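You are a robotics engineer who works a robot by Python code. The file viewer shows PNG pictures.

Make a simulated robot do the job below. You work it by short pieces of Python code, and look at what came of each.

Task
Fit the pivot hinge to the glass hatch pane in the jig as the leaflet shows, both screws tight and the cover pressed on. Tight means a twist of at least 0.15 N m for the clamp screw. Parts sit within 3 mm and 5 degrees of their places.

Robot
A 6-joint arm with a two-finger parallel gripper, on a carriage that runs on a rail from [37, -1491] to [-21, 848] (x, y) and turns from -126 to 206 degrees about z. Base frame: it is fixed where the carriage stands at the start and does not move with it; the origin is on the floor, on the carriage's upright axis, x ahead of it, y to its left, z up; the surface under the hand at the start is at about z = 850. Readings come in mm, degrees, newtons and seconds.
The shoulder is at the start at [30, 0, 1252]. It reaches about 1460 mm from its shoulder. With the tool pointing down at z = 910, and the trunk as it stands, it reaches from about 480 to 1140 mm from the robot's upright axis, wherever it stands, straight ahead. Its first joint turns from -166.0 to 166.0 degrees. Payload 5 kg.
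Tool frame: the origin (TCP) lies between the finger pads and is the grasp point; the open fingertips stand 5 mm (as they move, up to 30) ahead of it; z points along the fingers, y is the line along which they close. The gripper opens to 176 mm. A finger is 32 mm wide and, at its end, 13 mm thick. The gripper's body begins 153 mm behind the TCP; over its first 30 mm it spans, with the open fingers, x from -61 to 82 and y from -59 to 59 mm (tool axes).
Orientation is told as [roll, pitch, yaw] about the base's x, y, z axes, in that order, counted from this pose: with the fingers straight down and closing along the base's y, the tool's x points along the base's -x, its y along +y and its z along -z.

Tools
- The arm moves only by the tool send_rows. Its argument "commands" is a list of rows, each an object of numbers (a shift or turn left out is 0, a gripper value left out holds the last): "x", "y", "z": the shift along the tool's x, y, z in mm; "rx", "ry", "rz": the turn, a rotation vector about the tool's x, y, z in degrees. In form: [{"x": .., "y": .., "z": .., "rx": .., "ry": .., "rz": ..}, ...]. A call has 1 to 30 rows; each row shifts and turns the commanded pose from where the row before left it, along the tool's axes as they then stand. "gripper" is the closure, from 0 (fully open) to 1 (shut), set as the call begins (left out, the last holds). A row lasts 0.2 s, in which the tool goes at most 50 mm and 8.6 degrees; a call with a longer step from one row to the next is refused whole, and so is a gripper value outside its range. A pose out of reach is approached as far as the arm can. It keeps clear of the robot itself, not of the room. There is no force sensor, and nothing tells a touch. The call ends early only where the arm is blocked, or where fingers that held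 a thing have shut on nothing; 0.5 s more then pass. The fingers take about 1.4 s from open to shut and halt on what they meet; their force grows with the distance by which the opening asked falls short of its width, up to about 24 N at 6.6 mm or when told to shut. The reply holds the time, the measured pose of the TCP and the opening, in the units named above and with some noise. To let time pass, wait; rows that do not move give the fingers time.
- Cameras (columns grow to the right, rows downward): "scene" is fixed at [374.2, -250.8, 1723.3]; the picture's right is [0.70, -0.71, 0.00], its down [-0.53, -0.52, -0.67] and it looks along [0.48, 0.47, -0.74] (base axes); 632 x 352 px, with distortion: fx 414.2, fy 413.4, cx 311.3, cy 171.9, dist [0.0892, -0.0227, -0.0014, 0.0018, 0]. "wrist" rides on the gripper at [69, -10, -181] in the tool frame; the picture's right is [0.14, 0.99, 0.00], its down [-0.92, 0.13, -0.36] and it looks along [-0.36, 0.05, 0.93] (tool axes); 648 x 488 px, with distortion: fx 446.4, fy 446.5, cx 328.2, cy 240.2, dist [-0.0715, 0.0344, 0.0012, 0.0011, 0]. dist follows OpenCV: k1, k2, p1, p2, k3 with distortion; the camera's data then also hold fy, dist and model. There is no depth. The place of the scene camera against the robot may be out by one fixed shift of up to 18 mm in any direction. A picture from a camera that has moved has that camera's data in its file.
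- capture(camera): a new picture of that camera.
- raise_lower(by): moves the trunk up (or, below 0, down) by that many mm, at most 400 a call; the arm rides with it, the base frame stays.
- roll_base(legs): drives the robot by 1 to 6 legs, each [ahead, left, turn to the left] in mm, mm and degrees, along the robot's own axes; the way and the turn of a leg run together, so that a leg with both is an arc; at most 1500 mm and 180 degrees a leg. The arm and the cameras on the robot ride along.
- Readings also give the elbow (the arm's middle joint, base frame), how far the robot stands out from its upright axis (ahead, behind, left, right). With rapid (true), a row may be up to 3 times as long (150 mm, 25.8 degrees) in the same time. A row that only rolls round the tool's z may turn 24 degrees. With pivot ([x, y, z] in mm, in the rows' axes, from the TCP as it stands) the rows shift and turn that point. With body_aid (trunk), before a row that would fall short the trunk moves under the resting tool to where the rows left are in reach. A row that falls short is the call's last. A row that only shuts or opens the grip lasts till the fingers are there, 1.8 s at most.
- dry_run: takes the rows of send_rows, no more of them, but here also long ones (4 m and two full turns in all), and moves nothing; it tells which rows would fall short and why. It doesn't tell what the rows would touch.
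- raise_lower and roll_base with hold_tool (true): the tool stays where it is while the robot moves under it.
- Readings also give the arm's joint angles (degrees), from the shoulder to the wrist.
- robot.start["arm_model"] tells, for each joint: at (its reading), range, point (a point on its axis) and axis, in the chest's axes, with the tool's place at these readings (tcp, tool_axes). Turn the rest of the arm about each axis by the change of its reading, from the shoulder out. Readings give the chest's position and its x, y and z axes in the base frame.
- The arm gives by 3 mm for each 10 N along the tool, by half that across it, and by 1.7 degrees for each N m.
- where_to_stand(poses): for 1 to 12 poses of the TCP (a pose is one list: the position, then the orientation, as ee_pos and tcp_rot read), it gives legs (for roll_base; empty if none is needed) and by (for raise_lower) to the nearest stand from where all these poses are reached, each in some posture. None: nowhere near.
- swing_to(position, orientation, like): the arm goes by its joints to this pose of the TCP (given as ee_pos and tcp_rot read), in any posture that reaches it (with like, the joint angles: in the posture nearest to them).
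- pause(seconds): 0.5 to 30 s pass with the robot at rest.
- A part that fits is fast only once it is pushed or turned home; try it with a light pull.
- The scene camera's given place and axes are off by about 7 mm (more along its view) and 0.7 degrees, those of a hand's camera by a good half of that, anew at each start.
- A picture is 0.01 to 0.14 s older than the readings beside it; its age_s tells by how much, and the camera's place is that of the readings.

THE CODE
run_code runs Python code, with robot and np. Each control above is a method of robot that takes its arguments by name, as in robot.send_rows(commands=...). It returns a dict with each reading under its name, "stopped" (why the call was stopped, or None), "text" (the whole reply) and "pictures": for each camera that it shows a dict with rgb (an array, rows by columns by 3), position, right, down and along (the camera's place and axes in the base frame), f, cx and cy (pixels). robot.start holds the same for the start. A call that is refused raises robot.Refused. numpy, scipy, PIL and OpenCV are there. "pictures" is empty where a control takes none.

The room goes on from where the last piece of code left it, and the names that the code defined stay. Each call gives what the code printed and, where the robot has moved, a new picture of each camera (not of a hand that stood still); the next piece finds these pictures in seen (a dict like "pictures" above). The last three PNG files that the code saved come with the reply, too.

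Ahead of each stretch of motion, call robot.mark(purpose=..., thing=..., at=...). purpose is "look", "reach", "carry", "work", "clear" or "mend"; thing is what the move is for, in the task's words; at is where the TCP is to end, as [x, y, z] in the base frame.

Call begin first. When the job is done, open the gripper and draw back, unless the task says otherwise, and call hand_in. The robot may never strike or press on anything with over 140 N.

Request:
begin()

```text
The code runs in /workdir/runs/start0.
clock: 0.0
ee_pos: [863.1, -48.1, 1159.5]
tcp_rot: [0.0, 0.0, 0.1]
grip_width: 176.1
joint angles: [3.3, 37.6, 0.0, 89.5, 0.0, 52.9, -3.3]
elbow: [462.0, -26.6, 1739.8]
trunk travel left (down, up): [-219.0, 131.0]
robot x, y, heading: [1.8, 1.4, -0.0]
stands out: [924.0, 247.0, 1081.0, 1724.0]
chest position: [0.5, 0.5, 1251.9]
chest axes: [[1.0, 0.0, 0.0], [0.0, 1.0, 0.0], [0.0, 0.0, 1.0]]
at 0 s; pictures: scene, wrist
```

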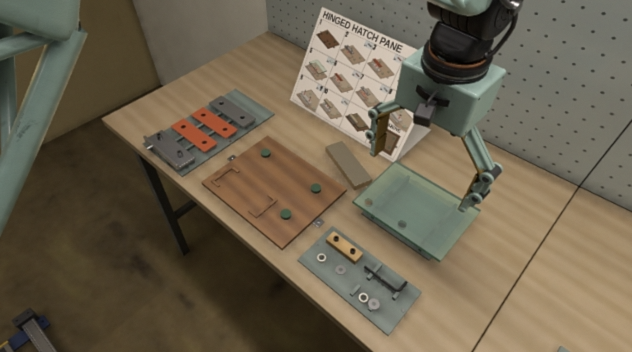

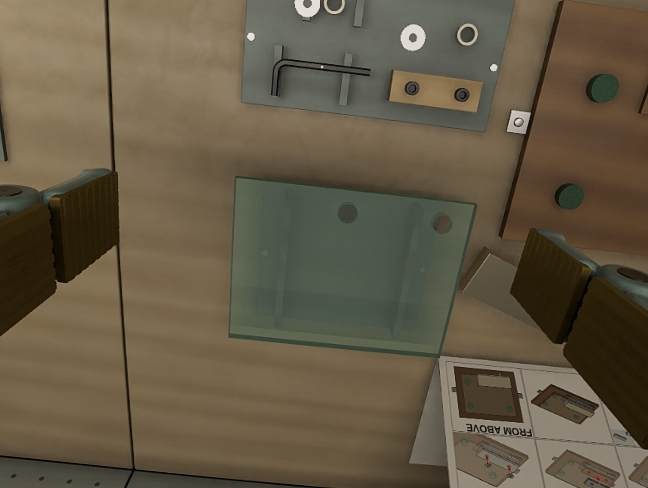

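```python
import cv2, json
from PIL import Image
s=robot.start
for k,v in s.items():
    if k!='pictures': print(k, v)
for c,p in s['pictures'].items():
    print(c,{k:(v if k!='rgb' else v.shape) for k,v in p.items()})
def save(img,name,scale=1,crop=None):
    if crop: img=img[crop[1]:crop[3],crop[0]:crop[2]]
    if scale!=1: img=cv2.resize(img,None,fx=scale,fy=scale,interpolation=cv2.INTER_CUBIC)
    Image.fromarray(img).save(name)
save(s['pictures']['scene']['rgb'],'a.png',7,(280,0,440,170))
save(s['pictures']['scene']['rgb'],'b.png',4,(130,80,500,345))
save(s['pictures']['wrist']['rgb'],'c.png',2)
```

```text
stopped None
text clock: 0.0
ee_pos: [863.1, -48.1, 1159.5]
tcp_rot: [0.0, 0.0, 0.1]
grip_width: 176.1
joint angles: [3.3, 37.6, 0.0, 89.5, 0.0, 52.9, -3.3]
elbow: [462.0, -26.6, 1739.8]
trunk travel left (down, up): [-219.0, 131.0]
robot x, y, heading: [1.8, 1.4, -0.0]
stands out: [924.0, 247.0, 1081.0, 1724.0]
chest position: [0.5, 0.5, 1251.9]
chest axes: [[1.0, 0.0, 0.0], [0.0, 1.0, 0.0], [0.0, 0.0, 1.0]]
clock 0.0
ee_pos [863.1, -48.1, 1159.5]
tcp_rot [0.0, 0.0, 0.1]
grip_width 176.1
joint angles [3.3, 37.6, 0.0, 89.5, 0.0, 52.9, -3.3]
elbow [462.0, -26.6, 1739.8]
trunk travel left (down, up) [-219.0, 131.0]
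robot x, y, heading [1.8, 1.4, -0.0]
stands out [924.0, 247.0, 1081.0, 1724.0]
chest position [0.5, 0.5, 1251.9]
chest axes [[1.0, 0.0, 0.0], [0.0, 1.0, 0.0], [0.0, 0.0, 1.0]]
arm_model {'at': [3.31, 37.6, 0.0, 89.55, -0.01, 52.86, -3.31], 'range': [[-164.0, 164.0], [-84.0, 118.0], [0.0, 0.0], [2.0, 147.0], [-164.0, 164.0], [-115.0, 115.0], [-172.0, 172.0]], 'point': [[30.0, 0.0, -178.0], [30.0, 0.0, 0.0], [148.7, -6.9, 154.4], [461.3, -24.9, 487.2], [608.2, -33.4, 432.2], [862.7, -48.1, 239.0], [862.7, -48.1, 169.0]], 'axis': [[0.0, 0.0, -1.0], [0.0577, 0.9983, 0.0], [0.0, 0.0, 0.0], [0.0577, 0.9983, 0.0], [0.7958, -0.046, -0.6039], [0.0577, 0.9983, -0.0001], [-0.0001, -0.0001, -1.0]], 'slides': [False, False, False, False, False, False, False], 'tcp': [862.7, -48.2, -94.0], 'tool_axes': [[-1.0, 0.0, 0.0001], [0.0, 1.0, -0.0001], [-0.0001, -0.0001, -1.0]]}
scene {'position': array([ 374.2, -250.8, 1723.3]), 'right': array([ 0.6993, -0.7148,  0.    ]), 'down': array([-0.5314, -0.5198, -0.6689]), 'along': array([ 0.4782,  0.4678, -0.7433]), 'f': 414.2, 'cx': 311.3, 'cy': 171.9, 'fy': 413.4, 'dist': array([ 0.0892, -0.0227, -0.0014,  0.0018,  0.    ]), 'model': 'radial', 'age_s': 0.038, 'rgb': (352, 632, 3)}
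wrist {'position': array([ 793.1,  -57.5, 1339.1]), 'right': array([-1.385e-01,  9.904e-01, -4.000e-04]), 'down': array([0.9235, 0.1293, 0.3611]), 'along': array([ 0.3576,  0.0497, -0.9326]), 'f': 446.4, 'cx': 328.2, 'cy': 240.2, 'fy': 446.5, 'dist': array([-0.0715,  0.0344,  0.0012,  0.0011,  0.    ]), 'model': 'radial', 'age_s': 0.037, 'rgb': (488, 648, 3)}
at 0 s; pictures: a.png, b.png, c.png
```

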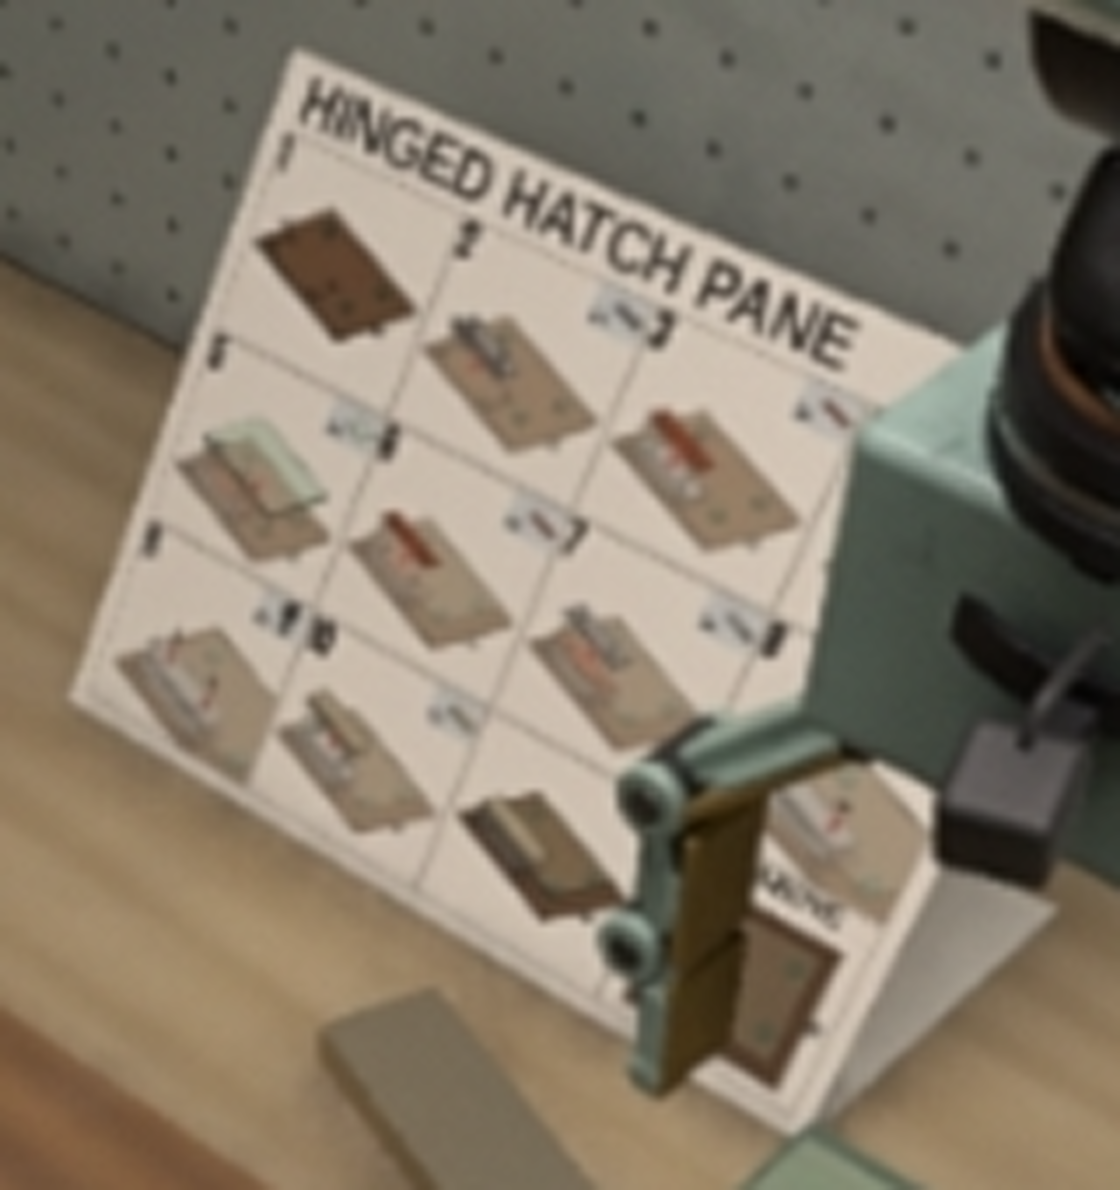

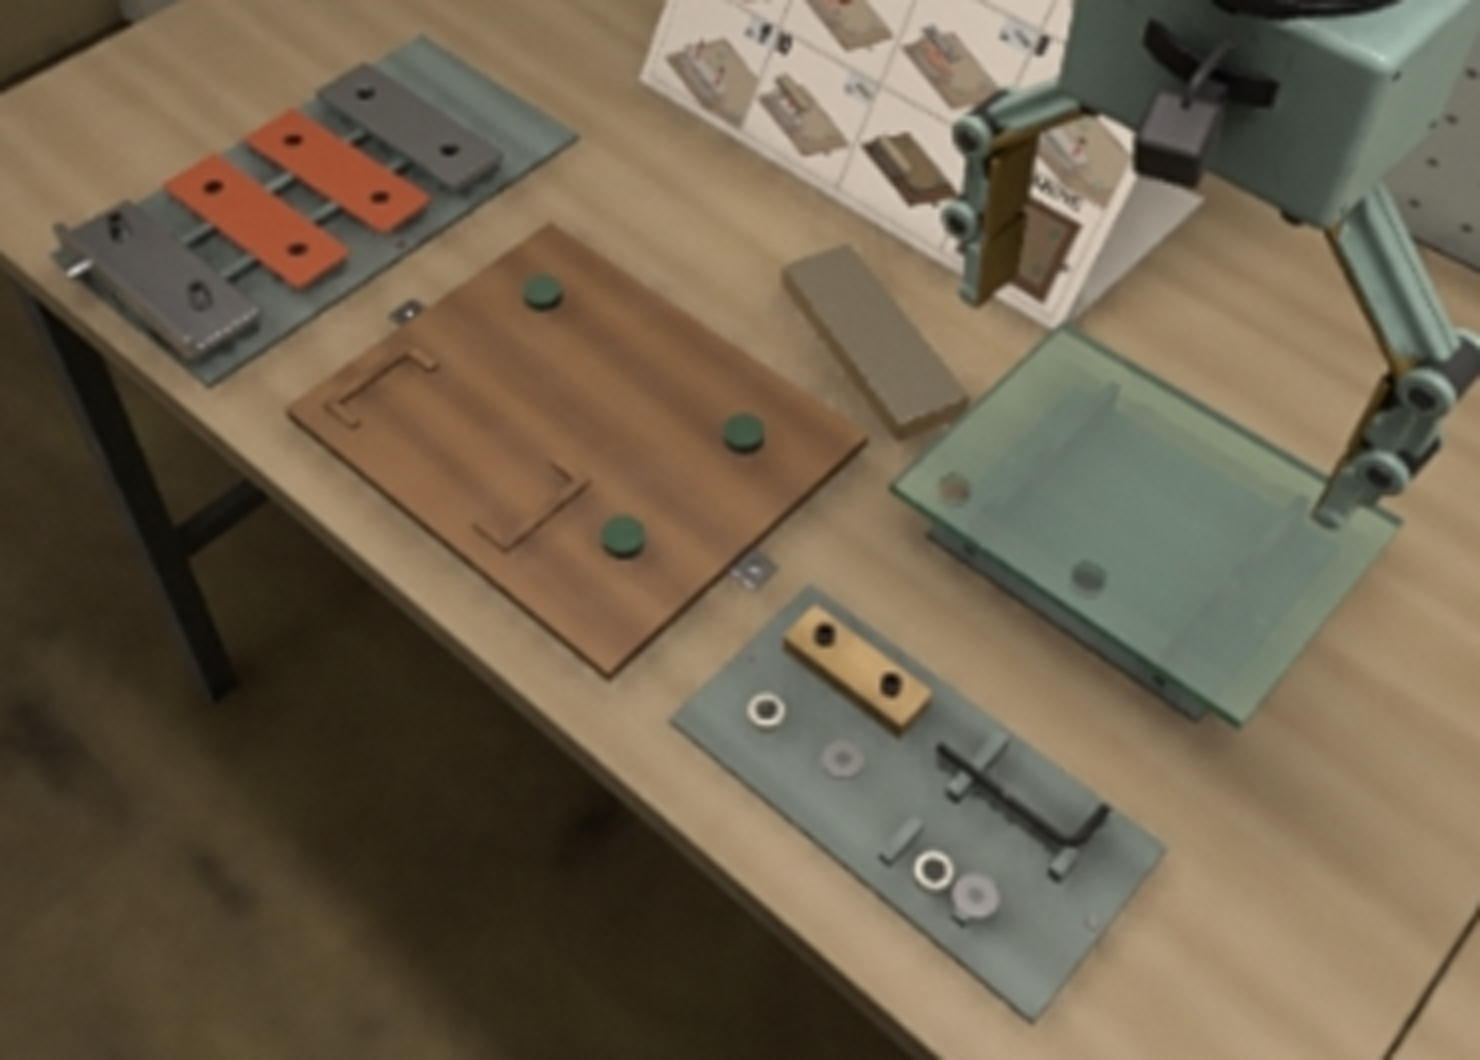

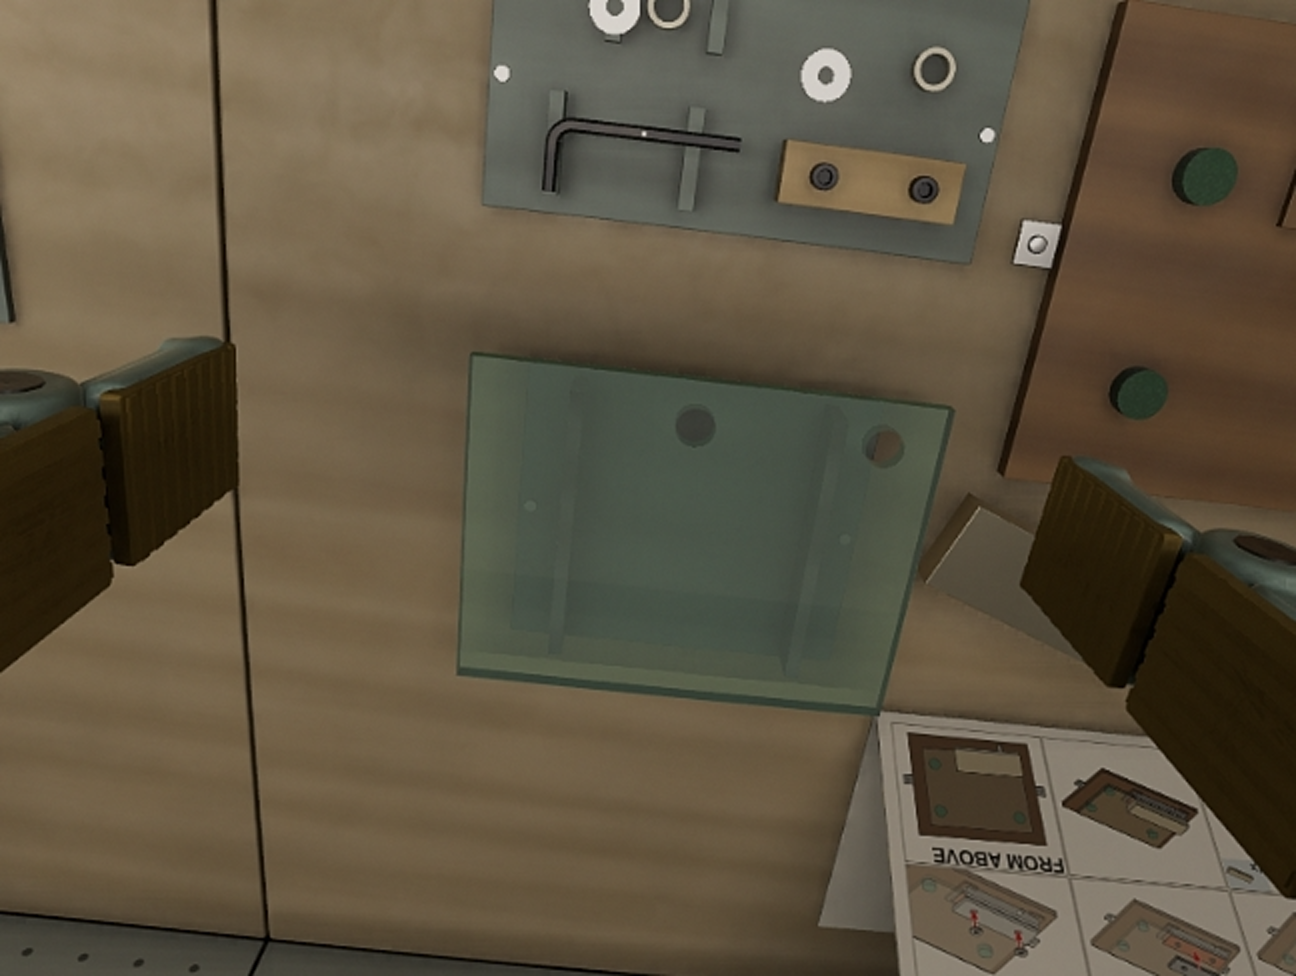

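```python
from scipy.spatial.transform import Rotation as Rot
np.set_printoptions(precision=2,suppress=True,linewidth=150)
def K(p): return np.array([[p['f'],0,p['cx']],[0,p.get('fy',p['f']),p['cy']],[0,0,1]])
def Rc(p):
    M=np.array([p['right'],p['down'],p['along']],float).T
    U,_,V=np.linalg.svd(M); return U@V
def ray(p,uv):
    uv=np.array(uv,float).reshape(-1,1,2)
    n=cv2.undistortPointsIter(uv,K(p),np.array(p['dist'],float),None,None,(cv2.TERM_CRITERIA_COUNT|cv2.TERM_CRITERIA_EPS,50,1e-9)).reshape(-1,2)
    d=np.c_[n,np.ones(len(n))]@Rc(p).T
    return d/np.linalg.norm(d,axis=1)[:,None]
def onz(p,uv,z):
    d=ray(p,uv); o=np.array(p['position'],float)
    return (o+d*((z-o[2])/d[:,2])[:,None]).squeeze()
def proj(p,P):
    P=np.array(P,float).reshape(-1,3)
    c=(P-np.array(p['position']))@Rc(p)
    uv,_=cv2.projectPoints(c,np.zeros(3),np.zeros(3),K(p),np.array(p['dist'],float))
    return uv.reshape(-1,2).squeeze()
def tri(obs):
    A=np.zeros((3,3));b=np.zeros(3)
    for p,uv in obs:
        d=ray(p,uv)[0];M=np.eye(3)-np.outer(d,d);A+=M;b+=M@np.array(p['position'])
    X=np.linalg.solve(A,b)
    return X,[float(np.linalg.norm(proj(p,X)-np.array(uv)).round(2)) for p,uv in obs]
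S0=s['pictures']['scene'];W0=s['pictures']['wrist']
def b2(u,v): return (130+(u+.5)/4-.5,80+(v+.5)/4-.5)
def a2(u,v): return (280+(u+.5)/7-.5,(v+.5)/7-.5)
def c2(u,v): return ((u+.5)/2-.5,(v+.5)/2-.5)
for n,a,b in [('pad1',(622,535),(1207,177)),('pad2',(743,431),(1140,394)),('washer',(842,758),(826,75)),('bush',(766,708),(934,69)),('screw',(824,633),(924,189)),('screw',(891,683),(823,176)),('glasshole',(953,488),(883,446)),('glasshole',(1088,576),(695,425)),('tray c',(1165,850),(483,204)),('trayc',(812,586),(970,263)),('jigc',(867,439),(1005,475)),('glass',(1240,720),(471,353)),('glass',(1402,518),(457,668)),('tab',(754,570),(1038,243))]:
    print(n,*tri([(S0,b2(*a)),(W0,c2(*b))]))
for n,a in [('leaf bl',(70,700)),('leaf br',(795,1135)),('back',(1055,908))]:
    print(n,onz(S0,a2(*a),850))
for n,a in [('hinge',(160,275)),('g1',(255,220)),('g2',(338,170)),('plate',(408,122)),('cover',(875,335)),('pocket',(460,450))]:
    print(n,onz(S0,b2(*a),865))
```

```text
pad1 [769.78 223.63 877.94] [2.18, 5.99]
pad2 [884.69 228.34 876.07] [2.44, 6.44]
washer [751.61  22.2  880.86] [2.14, 5.07]
bush [742.08  71.92 885.67] [2.28, 5.7]
screw [795.97  76.32 899.06] [2.36, 5.91]
screw [796.83  26.28 902.4 ] [2.26, 5.47]
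glasshole [918.28  80.34 920.24] [2.8, 6.9]
glasshole [915.44 -17.7  933.3 ] [2.2, 5.12]
tray c [ 832.44 -135.29  883.98] [1.84, 3.81]
trayc [829.11 115.78 872.71] [1.9, 4.66]
jigc [942.05 168.54 870.67] [2.21, 5.43]
glass [ 895.38 -127.7   933.75] [1.52, 3.34]
glass [1052.05 -122.39  958.68] [0.12, 0.26]
tab [814.3  150.77 868.69] [2.09, 5.26]
leaf bl [1118.61  579.49  850.  ]
leaf br [1129.49  157.54  850.  ]
back [1320.21  159.87  850.  ]
hinge [703.65 648.53 865.  ]
g1 [785.89 648.94 865.  ]
g2 [863.98 650.93 865.  ]
plate [938.32 658.21 865.  ]
cover [1023.16  236.94  865.  ]
pocket [750.02 365.57 865.  ]
at 0 s; pictures: none, as the robot has not moved
```

```python
import time
t=time.time()
L=[robot.capture(camera='wrist') for i in range(10)]
print(time.time()-t)
print(L[0]['text'])
for r in L:
    p=r['pictures']['wrist']
    print(r.get('clock'),r.get('ee_pos'),r.get('tcp_rot'),r.get('grip_width'),p['position'],p['along'],r.get('joint angles'))
print(np.std([r['pictures']['wrist']['rgb'].astype(float) for r in L],axis=0).mean())
print(robot.where_to_stand(poses=[[940,660,870,0,0,90],[700,650,870,0,0,90],[975,-10,900,0,0,90],[730,-80,860,0,0,0],[1023,237,860,0,0,60],[750,365,900,0,0,0]]))
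```

```text
4.414610385894775
taken
None None None None [ 793.1  -57.5 1339.1] [ 0.36  0.05 -0.93] None
None None None None [ 793.1  -57.5 1339.1] [ 0.36  0.05 -0.93] None
None None None None [ 793.1  -57.5 1339.1] [ 0.36  0.05 -0.93] None
None None None None [ 793.1  -57.5 1339.1] [ 0.36  0.05 -0.93] None
None None None None [ 793.1  -57.5 1339.1] [ 0.36  0.05 -0.93] None
None None None None [ 793.1  -57.5 1339.1] [ 0.36  0.05 -0.93] None
None None None None [ 793.1  -57.5 1339.1] [ 0.36  0.05 -0.93] None
None None None None [ 793.1  -57.5 1339.1] [ 0.36  0.05 -0.93] None
None None None None [ 793.1  -57.5 1339.1] [ 0.36  0.05 -0.93] None
None None None None [ 793.1  -57.5 1339.1] [ 0.36  0.05 -0.93] None
3.972673948087531
{'stopped': None, 'text': 'legs: [[-3.0, 122.2, 0.0]]\nby: 0.0', 'legs': [[-3.0, 122.2, 0.0]], 'by': 0.0, 'pictures': {}}
at 0 s; pictures: scene, wrist
```

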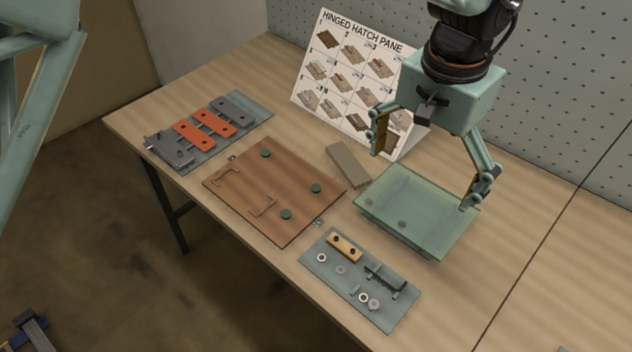

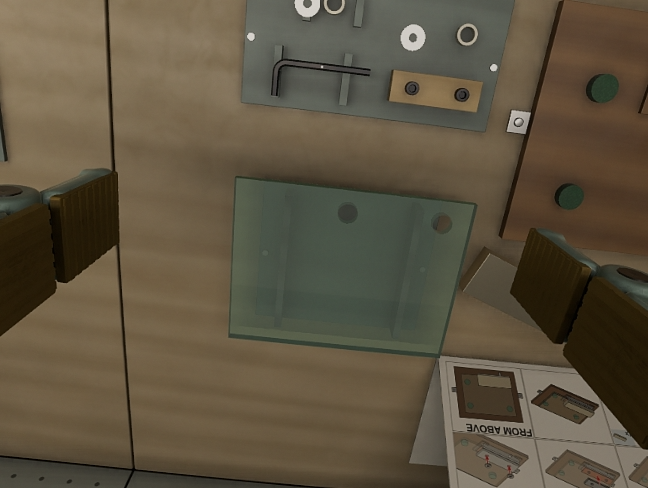

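```python
def cap(cam,n=6):
    L=[robot.capture(camera=cam)['pictures'][cam] for i in range(n)]
    p=dict(L[-1]); p['rgb']=np.mean([q['rgb'].astype(float) for q in L],axis=0).round().astype(np.uint8)
    return p
S0=cap('scene',12);W0=cap('wrist',10)
PICS={'S0':S0,'W0':W0}
d=ray(S0,a2(298,48))[0];o=S0['position']
print(o+d*(582-o[1])/d[1])
def bright(img,g=0.7):
    return (255*(img/255.)**g).astype(np.uint8)
save(bright(W0['rgb']),'a.png',5,(230,0,530,140))
save(bright(S0['rgb']),'b.png',8,(135,85,285,225))
save(bright(W0['rgb'])[::-1,::-1].copy(),'c.png',6,(0,0,220,140))
```

```text
[1271.94  582.   1113.09]
at 0 s; pictures: a.png, b.png, c.png
```

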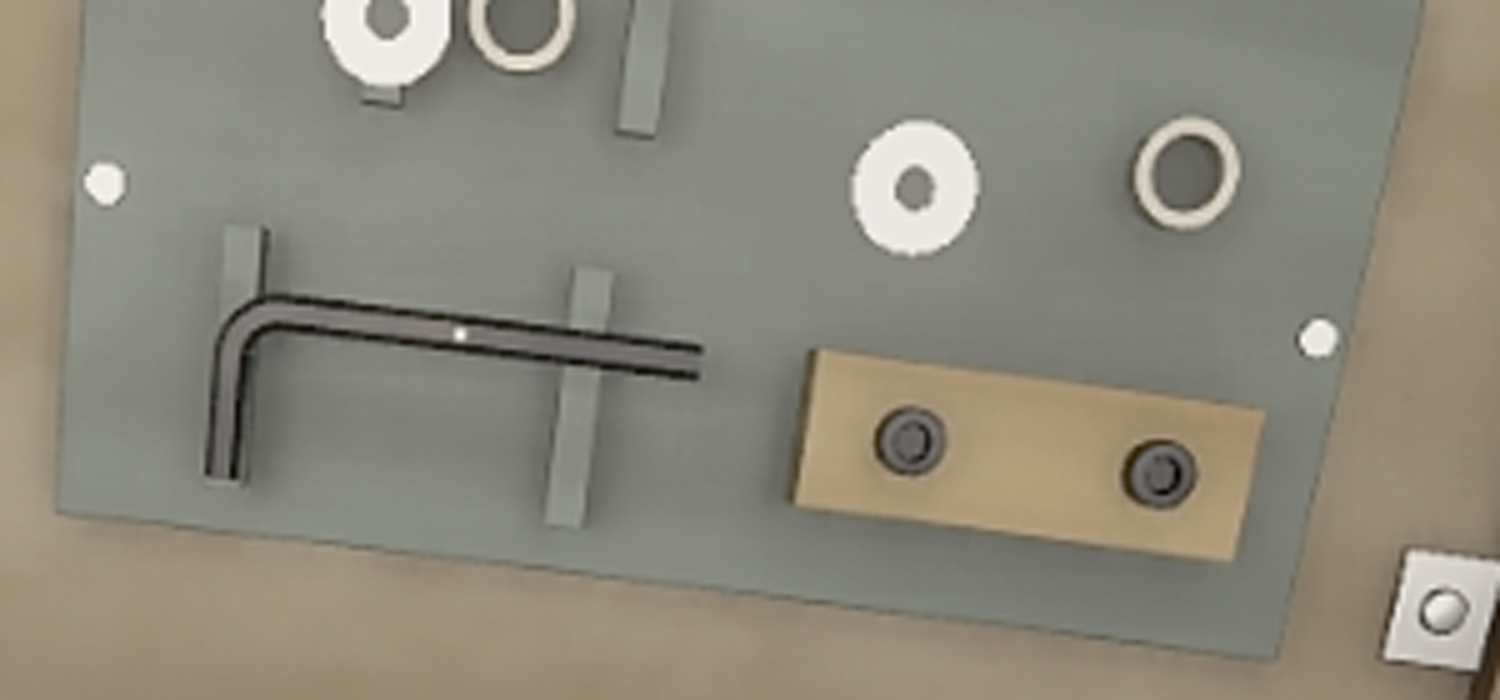

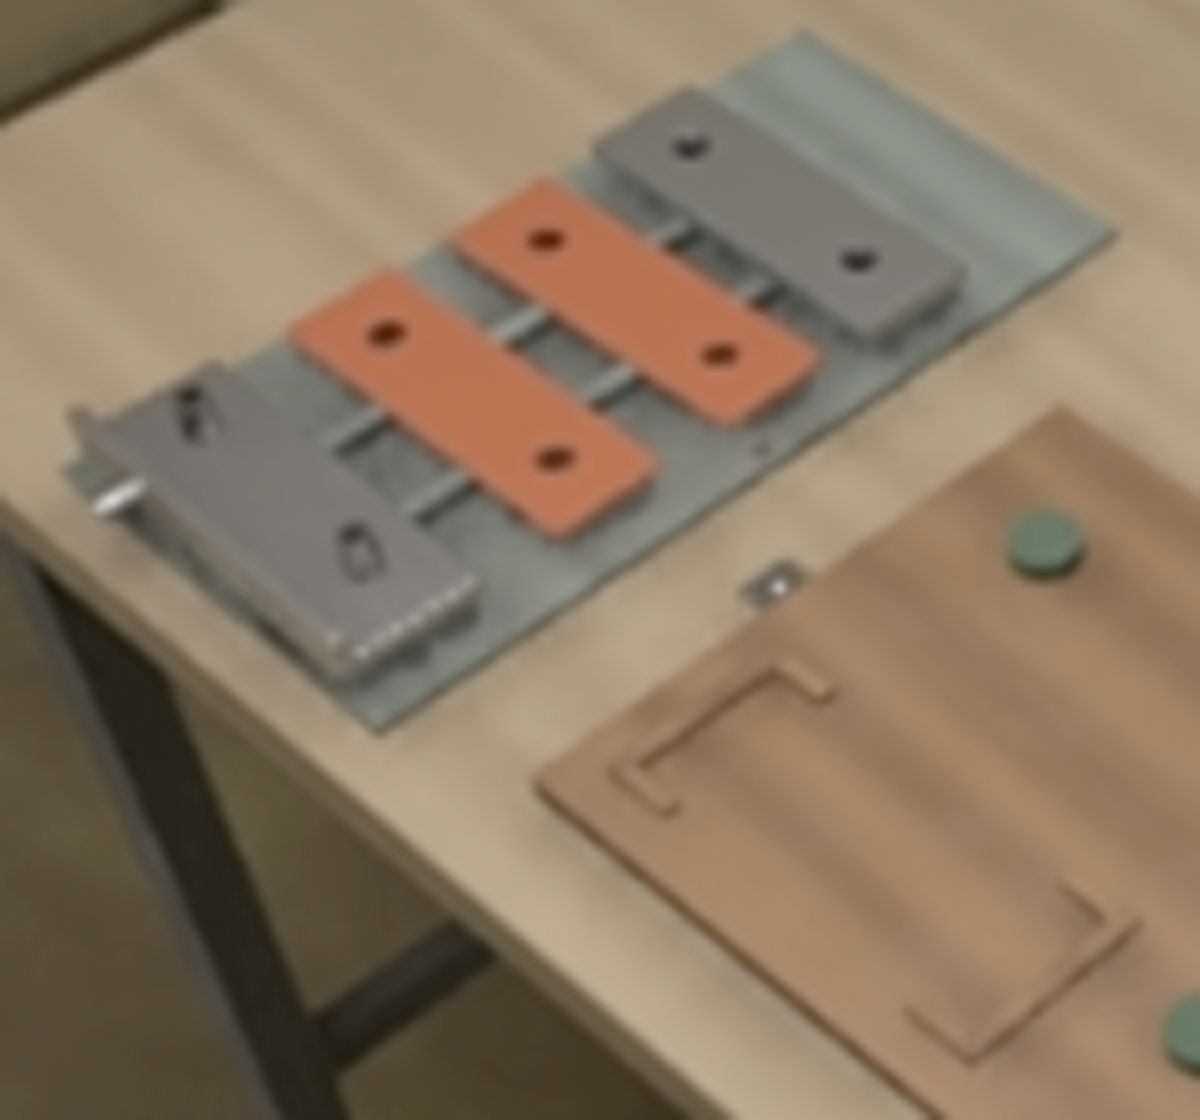

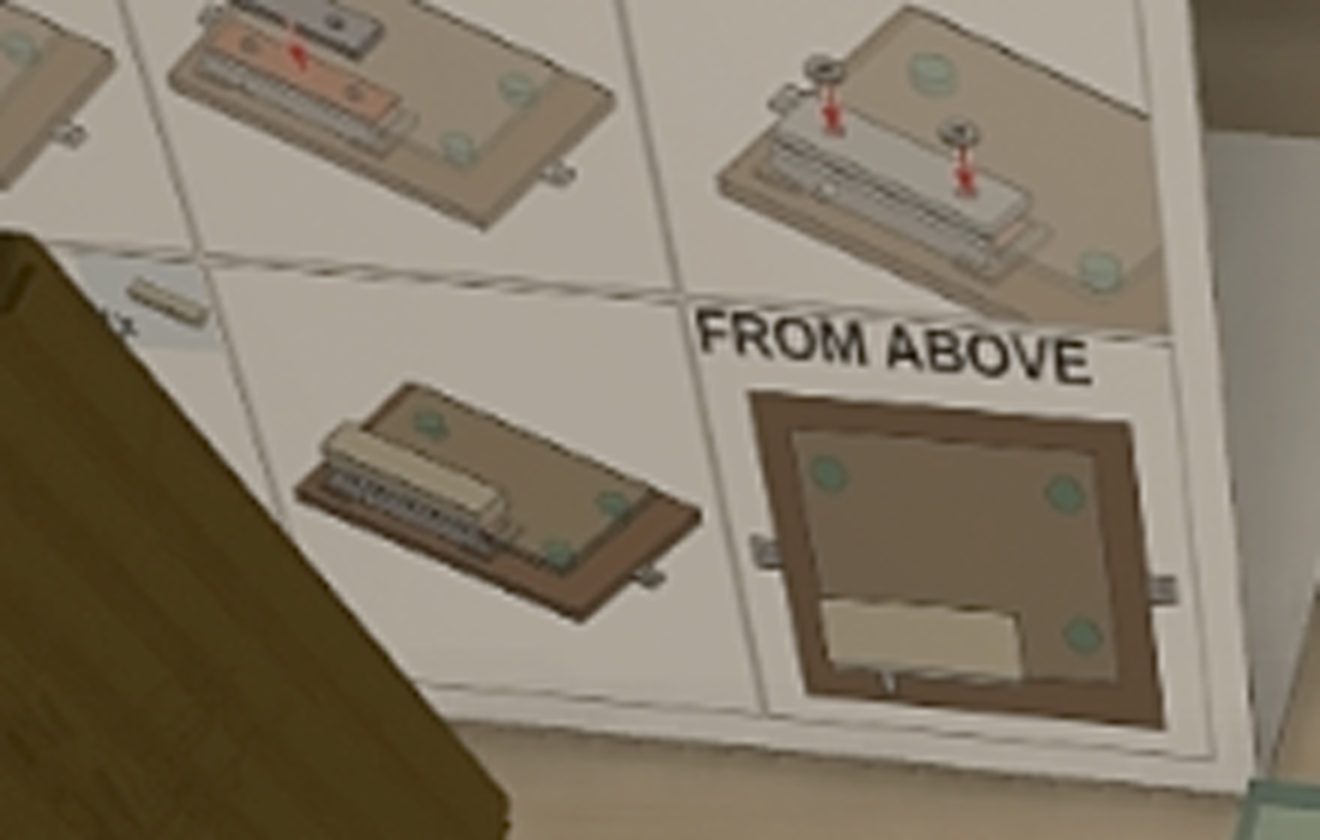

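```python
R0=np.diag([-1.,1,-1])
def Rrpy(r): return Rot.from_euler('xyz',r,degrees=True).as_matrix()@R0
def rpy(R): return Rot.from_matrix(R@R0.T).as_euler('xyz',degrees=True)
def Rz(a): return Rot.from_euler('z',a,degrees=True).as_matrix()
ST={'p':np.array(s['ee_pos'],float),'R':Rrpy(s['tcp_rot']),'last':s}
LOG=[]
def rows_from(poses,p,R):
    rows=[]
    for q,Q in poses:
        d=R.T@(q-p); w=Rot.from_matrix(R.T@Q).as_rotvec(degrees=True)
        rows.append(dict(x=float(d[0]),y=float(d[1]),z=float(d[2]),rx=float(w[0]),ry=float(w[1]),rz=float(w[2])))
        p,R=q,Q
    return rows
def asR(o): 
    o=np.array(o,float); return o if o.shape==(3,3) else Rrpy(o)
def plan(wps,v=42,w=7.5,blend=0.6,p0=None,R0_=None):
    # wps: (pos, ori[, v]); smooth, corner-blended, eased
    p=ST['p'] if p0 is None else p0; R=ST['R'] if R0_ is None else R0_
    P=[p];Rs=[R];T=[0.]
    for wp in wps:
        q=np.array(wp[0],float);Q=Rs[-1] if wp[1] is None else asR(wp[1]);vv=wp[2] if len(wp)>2 else v
        a=np.degrees(Rot.from_matrix(Rs[-1].T@Q).magnitude())
        T.append(T[-1]+max(np.linalg.norm(q-P[-1])/vv,a/w,1e-3));P.append(q);Rs.append(Q)
    P=np.array(P);T=np.array(T)
    from scipy.spatial.transform import Slerp
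    sl=Slerp(T,Rot.from_matrix(Rs))
    tot=T[-1]+2*blend;n=max(1,int(np.ceil(tot-1e-6)));out=[]
    for i in range(1,n+1):
        t=-blend+tot*i/n
        ts=np.clip(np.linspace(t-blend,t+blend,15),0,T[-1])
        out.append((np.array([np.interp(ts,T,P[:,k]).mean() for k in range(3)]),sl(ts).mean().as_matrix()))
    out[-1]=(P[-1],Rs[-1])
    return out
def report(r):
    print('t',r['clock'],'cmd',ST['p'],rpy(ST['R']),'| meas',r['ee_pos'],r['tcp_rot'],'grip',r['grip_width'],'J',r['joint angles'],'STOP' if r['stopped'] else '',r['stopped'] or '')
def run(poses,grip=None,quiet=False):
    for i in range(0,len(poses),30):
        ch=poses[i:i+30]
        rows=rows_from(ch,ST['p'],ST['R'])
        kw={} if grip is None or i>0 else {'gripper':float(grip)}
        r=robot.send_rows(commands=rows,**kw)
        ST['p'],ST['R']=ch[-1];ST['last']=r
        LOG.append((ST['p'].copy(),ST['R'].copy(),{k:v for k,v in r.items() if k!='pictures'},{c:{k:v for k,v in p.items() if k!='rgb'} for c,p in r['pictures'].items()}))
        if not quiet or r['stopped']: report(r)
        if r['stopped']:
            print(r['text']); raise RuntimeError('stopped')
    return r
def go(wps,grip=None,**k): return run(plan(wps,**k),grip)
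robot.mark(purpose='look',thing='leaflet',at=[1014,354,1133])
r=robot.roll_base(legs=[[-6.5,260,0]])
print(r['text'])
W1=cap('wrist',8);S1=cap('scene',8);PICS.update(W1=W1,S1=S1)
print({k:v for k,v in W1.items() if k!='rgb'})
ST['p']=np.array(r['ee_pos'],float);ST['R']=Rrpy(r['tcp_rot']);ST['last']=r
print(robot.dry_run(commands=rows_from(plan([([1014,354,1133],[0,-29,0])]),ST['p'],ST['R']))['text'])
save(bright(W1['rgb']),'a.png',2)
```

```text
clock: 2.2
ee_pos: [855.6, 214.4, 1157.3]
tcp_rot: [-0.1, 0.0, -0.3]
grip_width: 176.1
joint angles: [3.3, 37.6, 0.0, 89.6, 0.0, 52.8, -3.3]
elbow: [455.2, 237.8, 1742.6]
trunk travel left (down, up): [-219.0, 131.0]
robot x, y, heading: [-4.9, 264.1, -0.4]
stands out: [924.0, 247.0, 817.0, 1989.0]
chest position: [-7.4, 264.9, 1252.1]
chest axes: [[1.0, -0.003, 0.0], [0.003, 1.0, -0.0001], [0.0, 0.0001, 1.0]]
{'position': array([ 787.5,  203.9, 1338.9]), 'right': array([-0.14,  0.99, -0.  ]), 'down': array([0.92, 0.13, 0.36]), 'along': array([ 0.36,  0.05, -0.93]), 'f': 446.4, 'cx': 328.2, 'cy': 240.2, 'fy': 446.5, 'dist': array([-0.07,  0.03,  0.  ,  0.  ,  0.  ]), 'model': 'radial', 'age_s': 0.035}
every row is in reach
at 2 s; pictures: scene, wrist, a.png
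```

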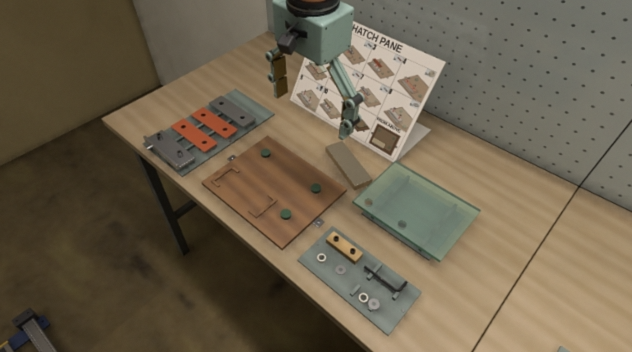

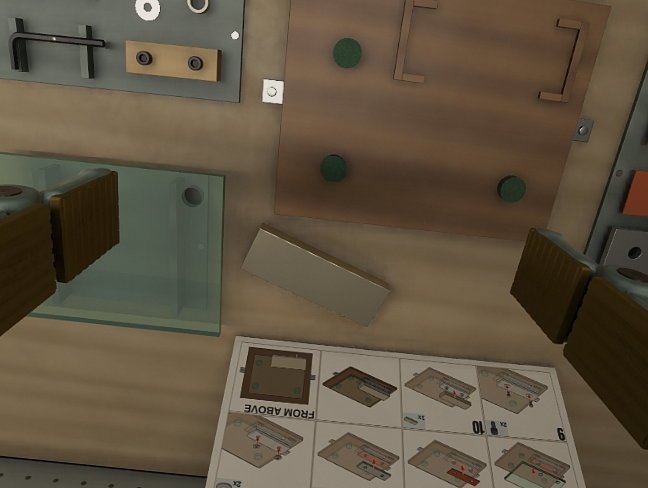

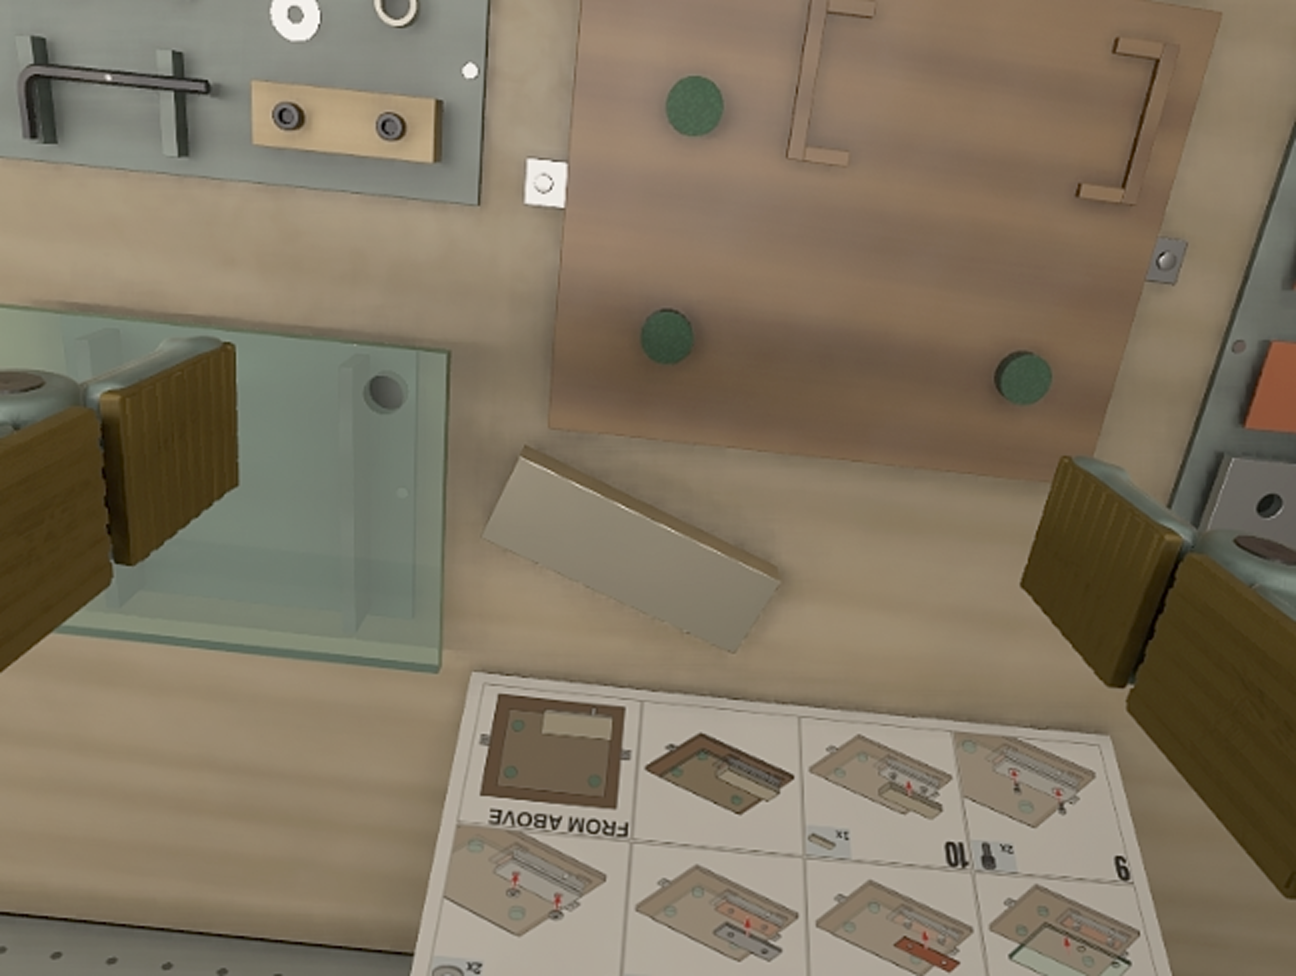

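```python
np.set_printoptions(precision=4)
print({k:v for k,v in W1.items() if k!='rgb'})
np.set_printoptions(precision=2)
save(bright(W1['rgb'])[::-1,::-1].copy(),'a.png',4,(55,0,450,160))
save(S1['rgb'],'b.png',10,(345,20,450,130))
```

```text
{'position': array([ 787.5,  203.9, 1338.9]), 'right': array([-0.135 ,  0.9908, -0.0013]), 'down': array([0.9239, 0.1263, 0.3612]), 'along': array([ 0.3581,  0.0475, -0.9325]), 'f': 446.4, 'cx': 328.2, 'cy': 240.2, 'fy': 446.5, 'dist': array([-0.0715,  0.0344,  0.0012,  0.0011,  0.    ]), 'model': 'radial', 'age_s': 0.035}
at 2 s; pictures: a.png, b.png
```

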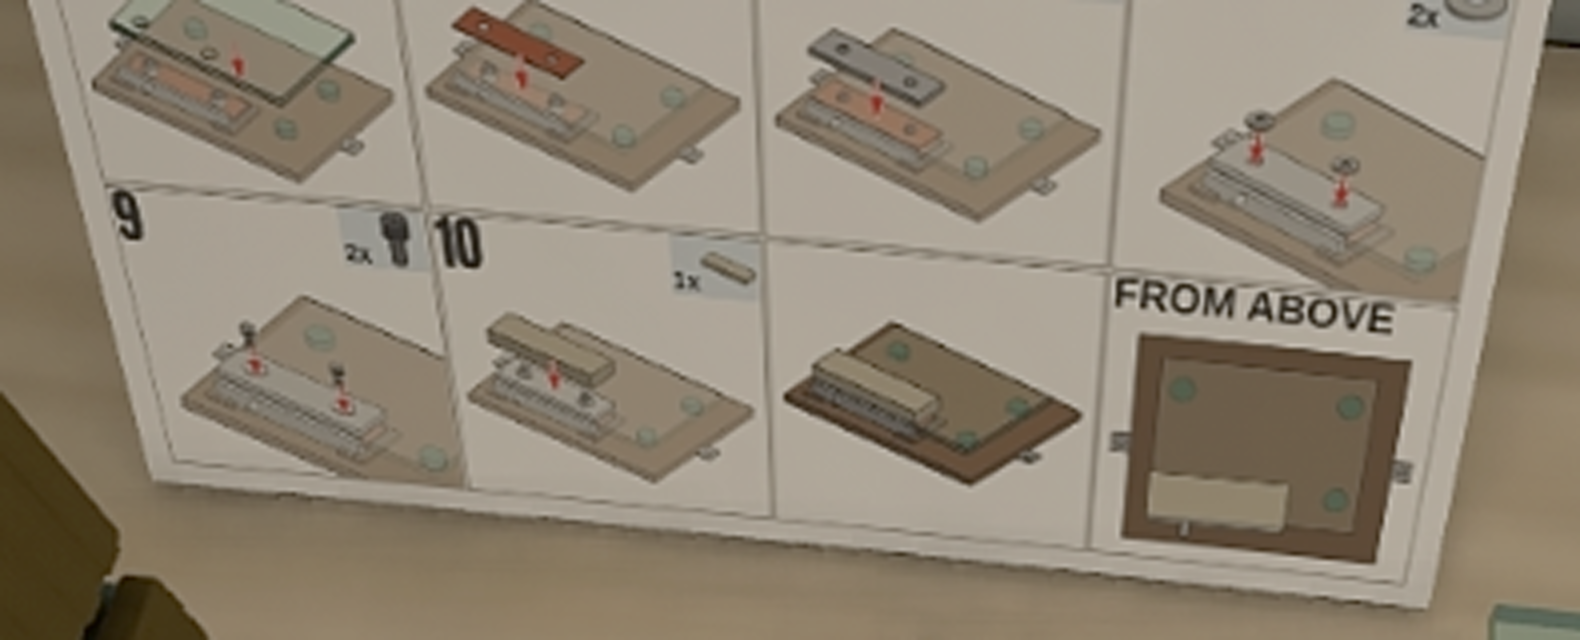

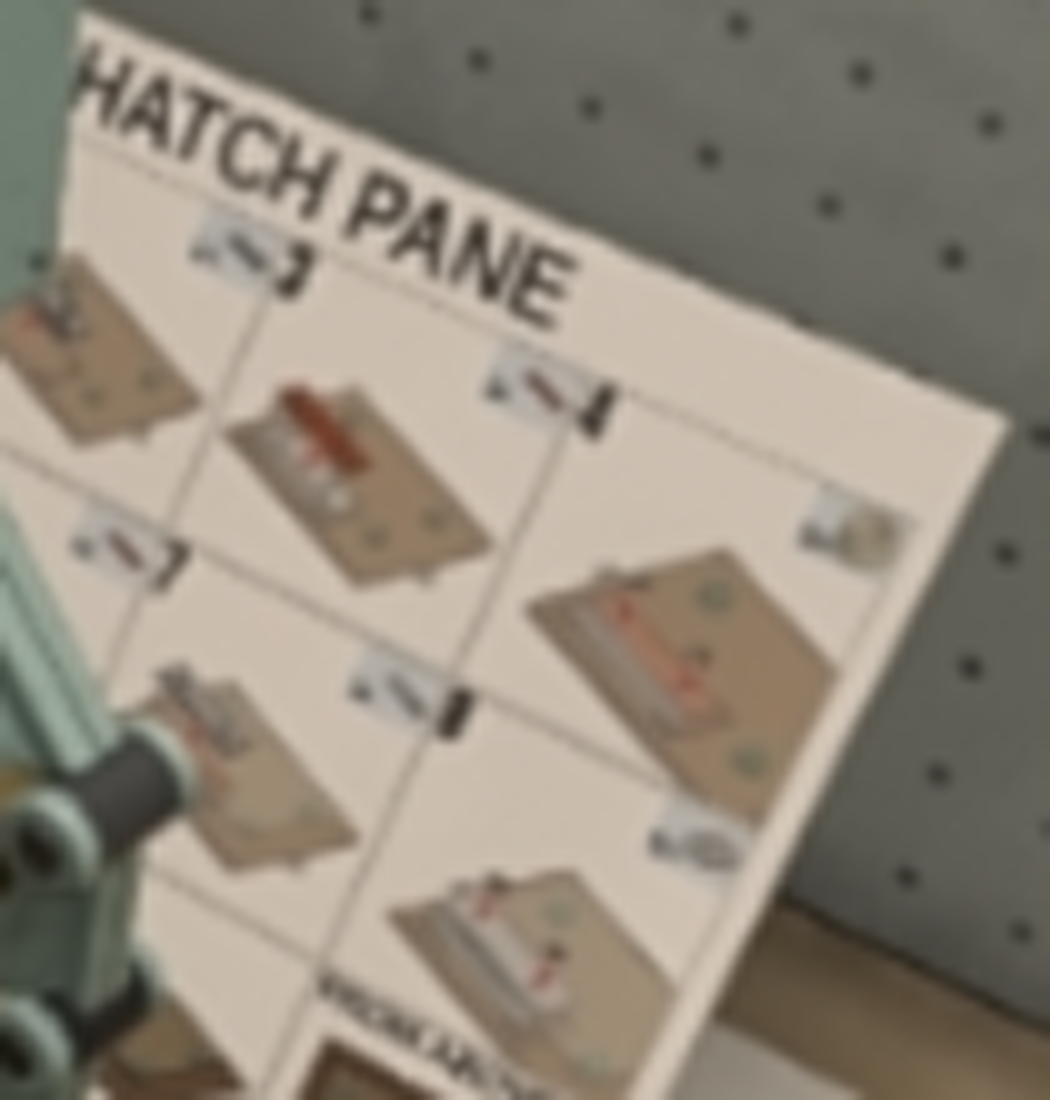

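```python
from scipy.ndimage import map_coordinates, gaussian_filter1d
from scipy.optimize import least_squares
def samp(p,P):
    P=np.asarray(P,float);uv=proj(p,P.reshape(-1,3)).reshape(-1,2)
    im=p['rgb'].astype(float)
    return np.stack([map_coordinates(im[...,c],[uv[:,1],uv[:,0]],order=1,cval=np.nan) for c in range(3)],-1).reshape(P.shape[:-1]+(3,))
def edges(p,C,N,w,sign=0,step=0.1,sm=0.35):
    t=np.arange(-w-1,w+1+1e-6,step)
    I=samp(p,C[:,None,:]+N[:,None,:]*t[None,:,None])
    G=gaussian_filter1d(I,sm/step,axis=1,order=1)/step
    g=np.linalg.norm(G,axis=2)
    if np.ndim(sign): g=np.maximum(G@np.array(sign,float),0)
    elif sign: g=g*((G.sum(2)*sign)>0)
    bad=np.isnan(g).any(1);g=np.nan_to_num(g)
    gm=g*(np.abs(t)<=w);i=gm.argmax(1);mx=gm.max(1)
    o=[]
    for k in range(len(i)):
        a=b=i[k]
        while a>0 and g[k,a-1]>0.6*mx[k] and i[k]-a<8:a-=1
        while b<len(t)-1 and g[k,b+1]>0.6*mx[k] and b-i[k]<8:b+=1
        ww=g[k,a:b+1]-0.6*mx[k]+1e-9;o.append((t[a:b+1]*ww).sum()/ww.sum())
    mx[bad]=0
    return C+N*np.array(o)[:,None],mx
def fitcirc(p,c,r,w=2,sign=0,ang=(0,360),fixr=False,it=2):
    c=np.array(c,float)
    for k in range(it):
        a=np.radians(np.concatenate([np.arange(x,y,5) for x,y in np.reshape(ang,(-1,2))]));N=np.c_[np.cos(a),np.sin(a),0*a]
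        E,m=edges(p,c+r*N,N,w if k==0 else min(w,1.0),sign);ok=m>0.25*np.median(m[m>0]);E=E[ok]
        f=lambda x:np.hypot(E[:,0]-x[0],E[:,1]-x[1])-(r if fixr else x[2])
        o=least_squares(f,[c[0],c[1],r],loss='soft_l1',f_scale=0.15);c[:2]=o.x[:2];r=r if fixr else o.x[2]
    return c,r,np.median(np.abs(o.fun))
def fitline(p,A,B,w=2,sign=0,rng=(0.08,0.92),n=30):
    A=np.array(A,float);B=np.array(B,float)
    for k in range(2):
        d=(B-A)/np.linalg.norm(B-A);N=np.array([-d[1],d[0],0]);N/=np.linalg.norm(N)
        u=np.concatenate([np.linspace(x,y,n) for x,y in np.reshape(rng,(-1,2))]);C=A+(B-A)*u[:,None]
        E,m=edges(p,C,np.tile(N,(len(u),1)),w if k==0 else min(w,1.0),sign);ok=m>0.3*np.median(m[m>0])
        e=((E-C)@N)[ok];uu=u[ok]
        o=least_squares(lambda x:x[0]*(1-uu)+x[1]*uu-e,[np.median(e)]*2,loss='cauchy',f_scale=0.2)
        A=A+N*o.x[0];B=B+N*o.x[1]
    return A,B,np.median(np.abs(o.fun))
def isect(l1,l2):
    a,b=l1[:2];c,d=l2[:2]
    t=np.linalg.solve(np.c_[(b-a)[:2],(c-d)[:2]],(c-a)[:2]);return a+(b-a)*t[0]
def fitquad(p,Q,w=2,sign=0):
    Ls=[fitline(p,Q[i],Q[(i+1)%4],w,sign) for i in range(4)]
    return np.array([isect(Ls[i-1],Ls[i]) for i in range(4)]),[round(l[2],2) for l in Ls]
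def ortho(p,z,x0,x1,y0,y1,res=5,grid=10,g=0.7,marks=()):
    xs=x1-(np.arange(int((x1-x0)*res))+.5)/res;ys=y1-(np.arange(int((y1-y0)*res))+.5)/res
    X,Y=np.meshgrid(xs,ys,indexing='ij');P=np.stack([X,Y,0*X+z],-1).reshape(-1,3)
    c=(P-np.array(p['position']))@Rc(p);n=c[:,:2]/c[:,2:];k1,k2,p1,p2,_=p['dist'];r2=(n**2).sum(1);f=1+k1*r2+k2*r2*r2
    u=(n[:,0]*f+2*p1*n[:,0]*n[:,1]+p2*(r2+2*n[:,0]**2))*p['f']+p['cx'];v=(n[:,1]*f+p1*(r2+2*n[:,1]**2)+2*p2*n[:,0]*n[:,1])*p['fy']+p['cy']
    im=cv2.remap(bright(p['rgb'],g),u.reshape(X.shape).astype(np.float32),v.reshape(X.shape).astype(np.float32),cv2.INTER_CUBIC)
    if grid:
        ov=im.copy()
        for x in np.arange(np.ceil(x0/grid)*grid,x1,grid):
            r=int((x1-x)*res);cv2.line(ov,(0,r),(im.shape[1],r),(0,255,255),1)
        for y in np.arange(np.ceil(y0/grid)*grid,y1,grid):
            r=int((y1-y)*res);cv2.line(ov,(r,0),(r,im.shape[0]),(0,255,255),1)
        im=cv2.addWeighted(im,0.82,ov,0.18,0)
        for x in np.arange(np.ceil(x0/grid)*grid,x1,grid): cv2.putText(im,'%d'%x,(0,int((x1-x)*res)+4),0,0.4,(255,255,0),1)
        for y in np.arange(np.ceil(y0/grid)*grid,y1,grid): cv2.putText(im,'%d'%y,(int((y1-y)*res)-12,12),0,0.4,(255,255,0),1)
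    for m in marks:
        q=(int(((y1-m[1])*res-.5)*16),int(((x1-m[0])*res-.5)*16));cv2.circle(im,q,int((m[2] if len(m)>2 else 0.4)*res*16),(255,0,0),1,cv2.LINE_AA,4)
    return im
def zoom(p,u0,v0,u1,v1,sc=6,g=0.7,pts=(),curves=(),grid=10):
    im=cv2.resize(bright(p['rgb'],g)[v0:v1,u0:u1],None,fx=sc,fy=sc,interpolation=cv2.INTER_CUBIC)
    T=lambda uv:((np.array(uv)-[u0,v0]+.5)*sc-.5)
    if grid:
        for u in range(-(-u0//grid)*grid,u1,grid):
            x=int(T((u,0))[0]);cv2.line(im,(x,0),(x,6),(255,255,0),1);cv2.putText(im,str(u),(x-12,18),0,0.4,(255,255,0),1)
            for v in range(-(-v0//grid)*grid,v1,grid): cv2.circle(im,(x,int(T((0,v))[1])),1,(0,255,255),-1)
        for v in range(-(-v0//grid)*grid,v1,grid): cv2.putText(im,str(v),(0,int(T((0,v))[1])+4),0,0.4,(255,255,0),1)
    for P in pts: cv2.circle(im,tuple((T(proj(p,P))*16).astype(int)),48,(255,0,0),1,cv2.LINE_AA,4)
    for C in curves: cv2.polylines(im,[(T(proj(p,C))*16).astype(np.int32)],False,(255,0,255),1,cv2.LINE_AA,4)
    return im
def circ(c,r): a=np.linspace(0,2*np.pi,50);return np.array(c)+r*np.c_[np.cos(a),np.sin(a),0*a]
for n,a,b in [('pad1',(694,105),(1207,177)),('pad2',(667,336),(1141,394)),('washer',(295,15),(826,75)),('screw',(390,126),(924,189)),('screw',(286,115),(823,176)),('glasshole',(383,392),(884,446)),('trayc',(479,205),(970,263)),('jigc',(550,428),(1005,475)),('glass',(447,351),(953,409)),('glass',(437,672),(881,714)),('tab',(543,183),(1038,243)),('dot',(470,70),(987,134)),('cover',(483,536),(927,584)),('cover',(522,457),(978,507)),('leaf',(471,673),(877,712)),('keydot',(108,77),(644,133)),('block',(252,81),(786,140)),('block',(434,162),(953,224))]:
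    print(n,*tri([(W1,c2(*a)),(W0,c2(*b))]))
save(zoom(W1,0,150,160,300,7,0.55),'a.png');save(zoom(W1,490,210,648,370,7,0.55),'b.png')
```

```text
pad1 [769.61 218.89 875.22] [0.07, 0.07]
pad2 [883.83 221.75 875.43] [0.11, 0.1]
washer [752.2   20.53 863.31] [0.76, 0.74]
screw [797.65  75.12 884.3 ] [0.47, 0.46]
screw [798.82  24.68 884.42] [0.28, 0.27]
glasshole [926.3   80.64 899.58] [0.44, 0.43]
trayc [831.34 115.91 858.98] [0.55, 0.54]
jigc [944.74 164.77 865.47] [1.13, 1.09]
glass [901.4  112.01 898.32] [0.02, 0.02]
glass [1088.2   116.57  902.92] [0.52, 0.51]
tab [815.75 148.25 861.58] [0.77, 0.75]
dot [766.87 107.19 861.81] [0.58, 0.57]
cover [1013.15  133.31  874.65] [0.26, 0.26]
cover [962.68 151.41 872.01] [0.12, 0.11]
leaf [1114.21  129.8   862.28] [0.3, 0.3]
keydot [791.62 -64.31 879.59] [0.45, 0.44]
block [785.14   4.83 876.47] [0.53, 0.52]
block [812.05  95.67 877.57] [0.39, 0.38]
at 2 s; pictures: a.png, b.png
```

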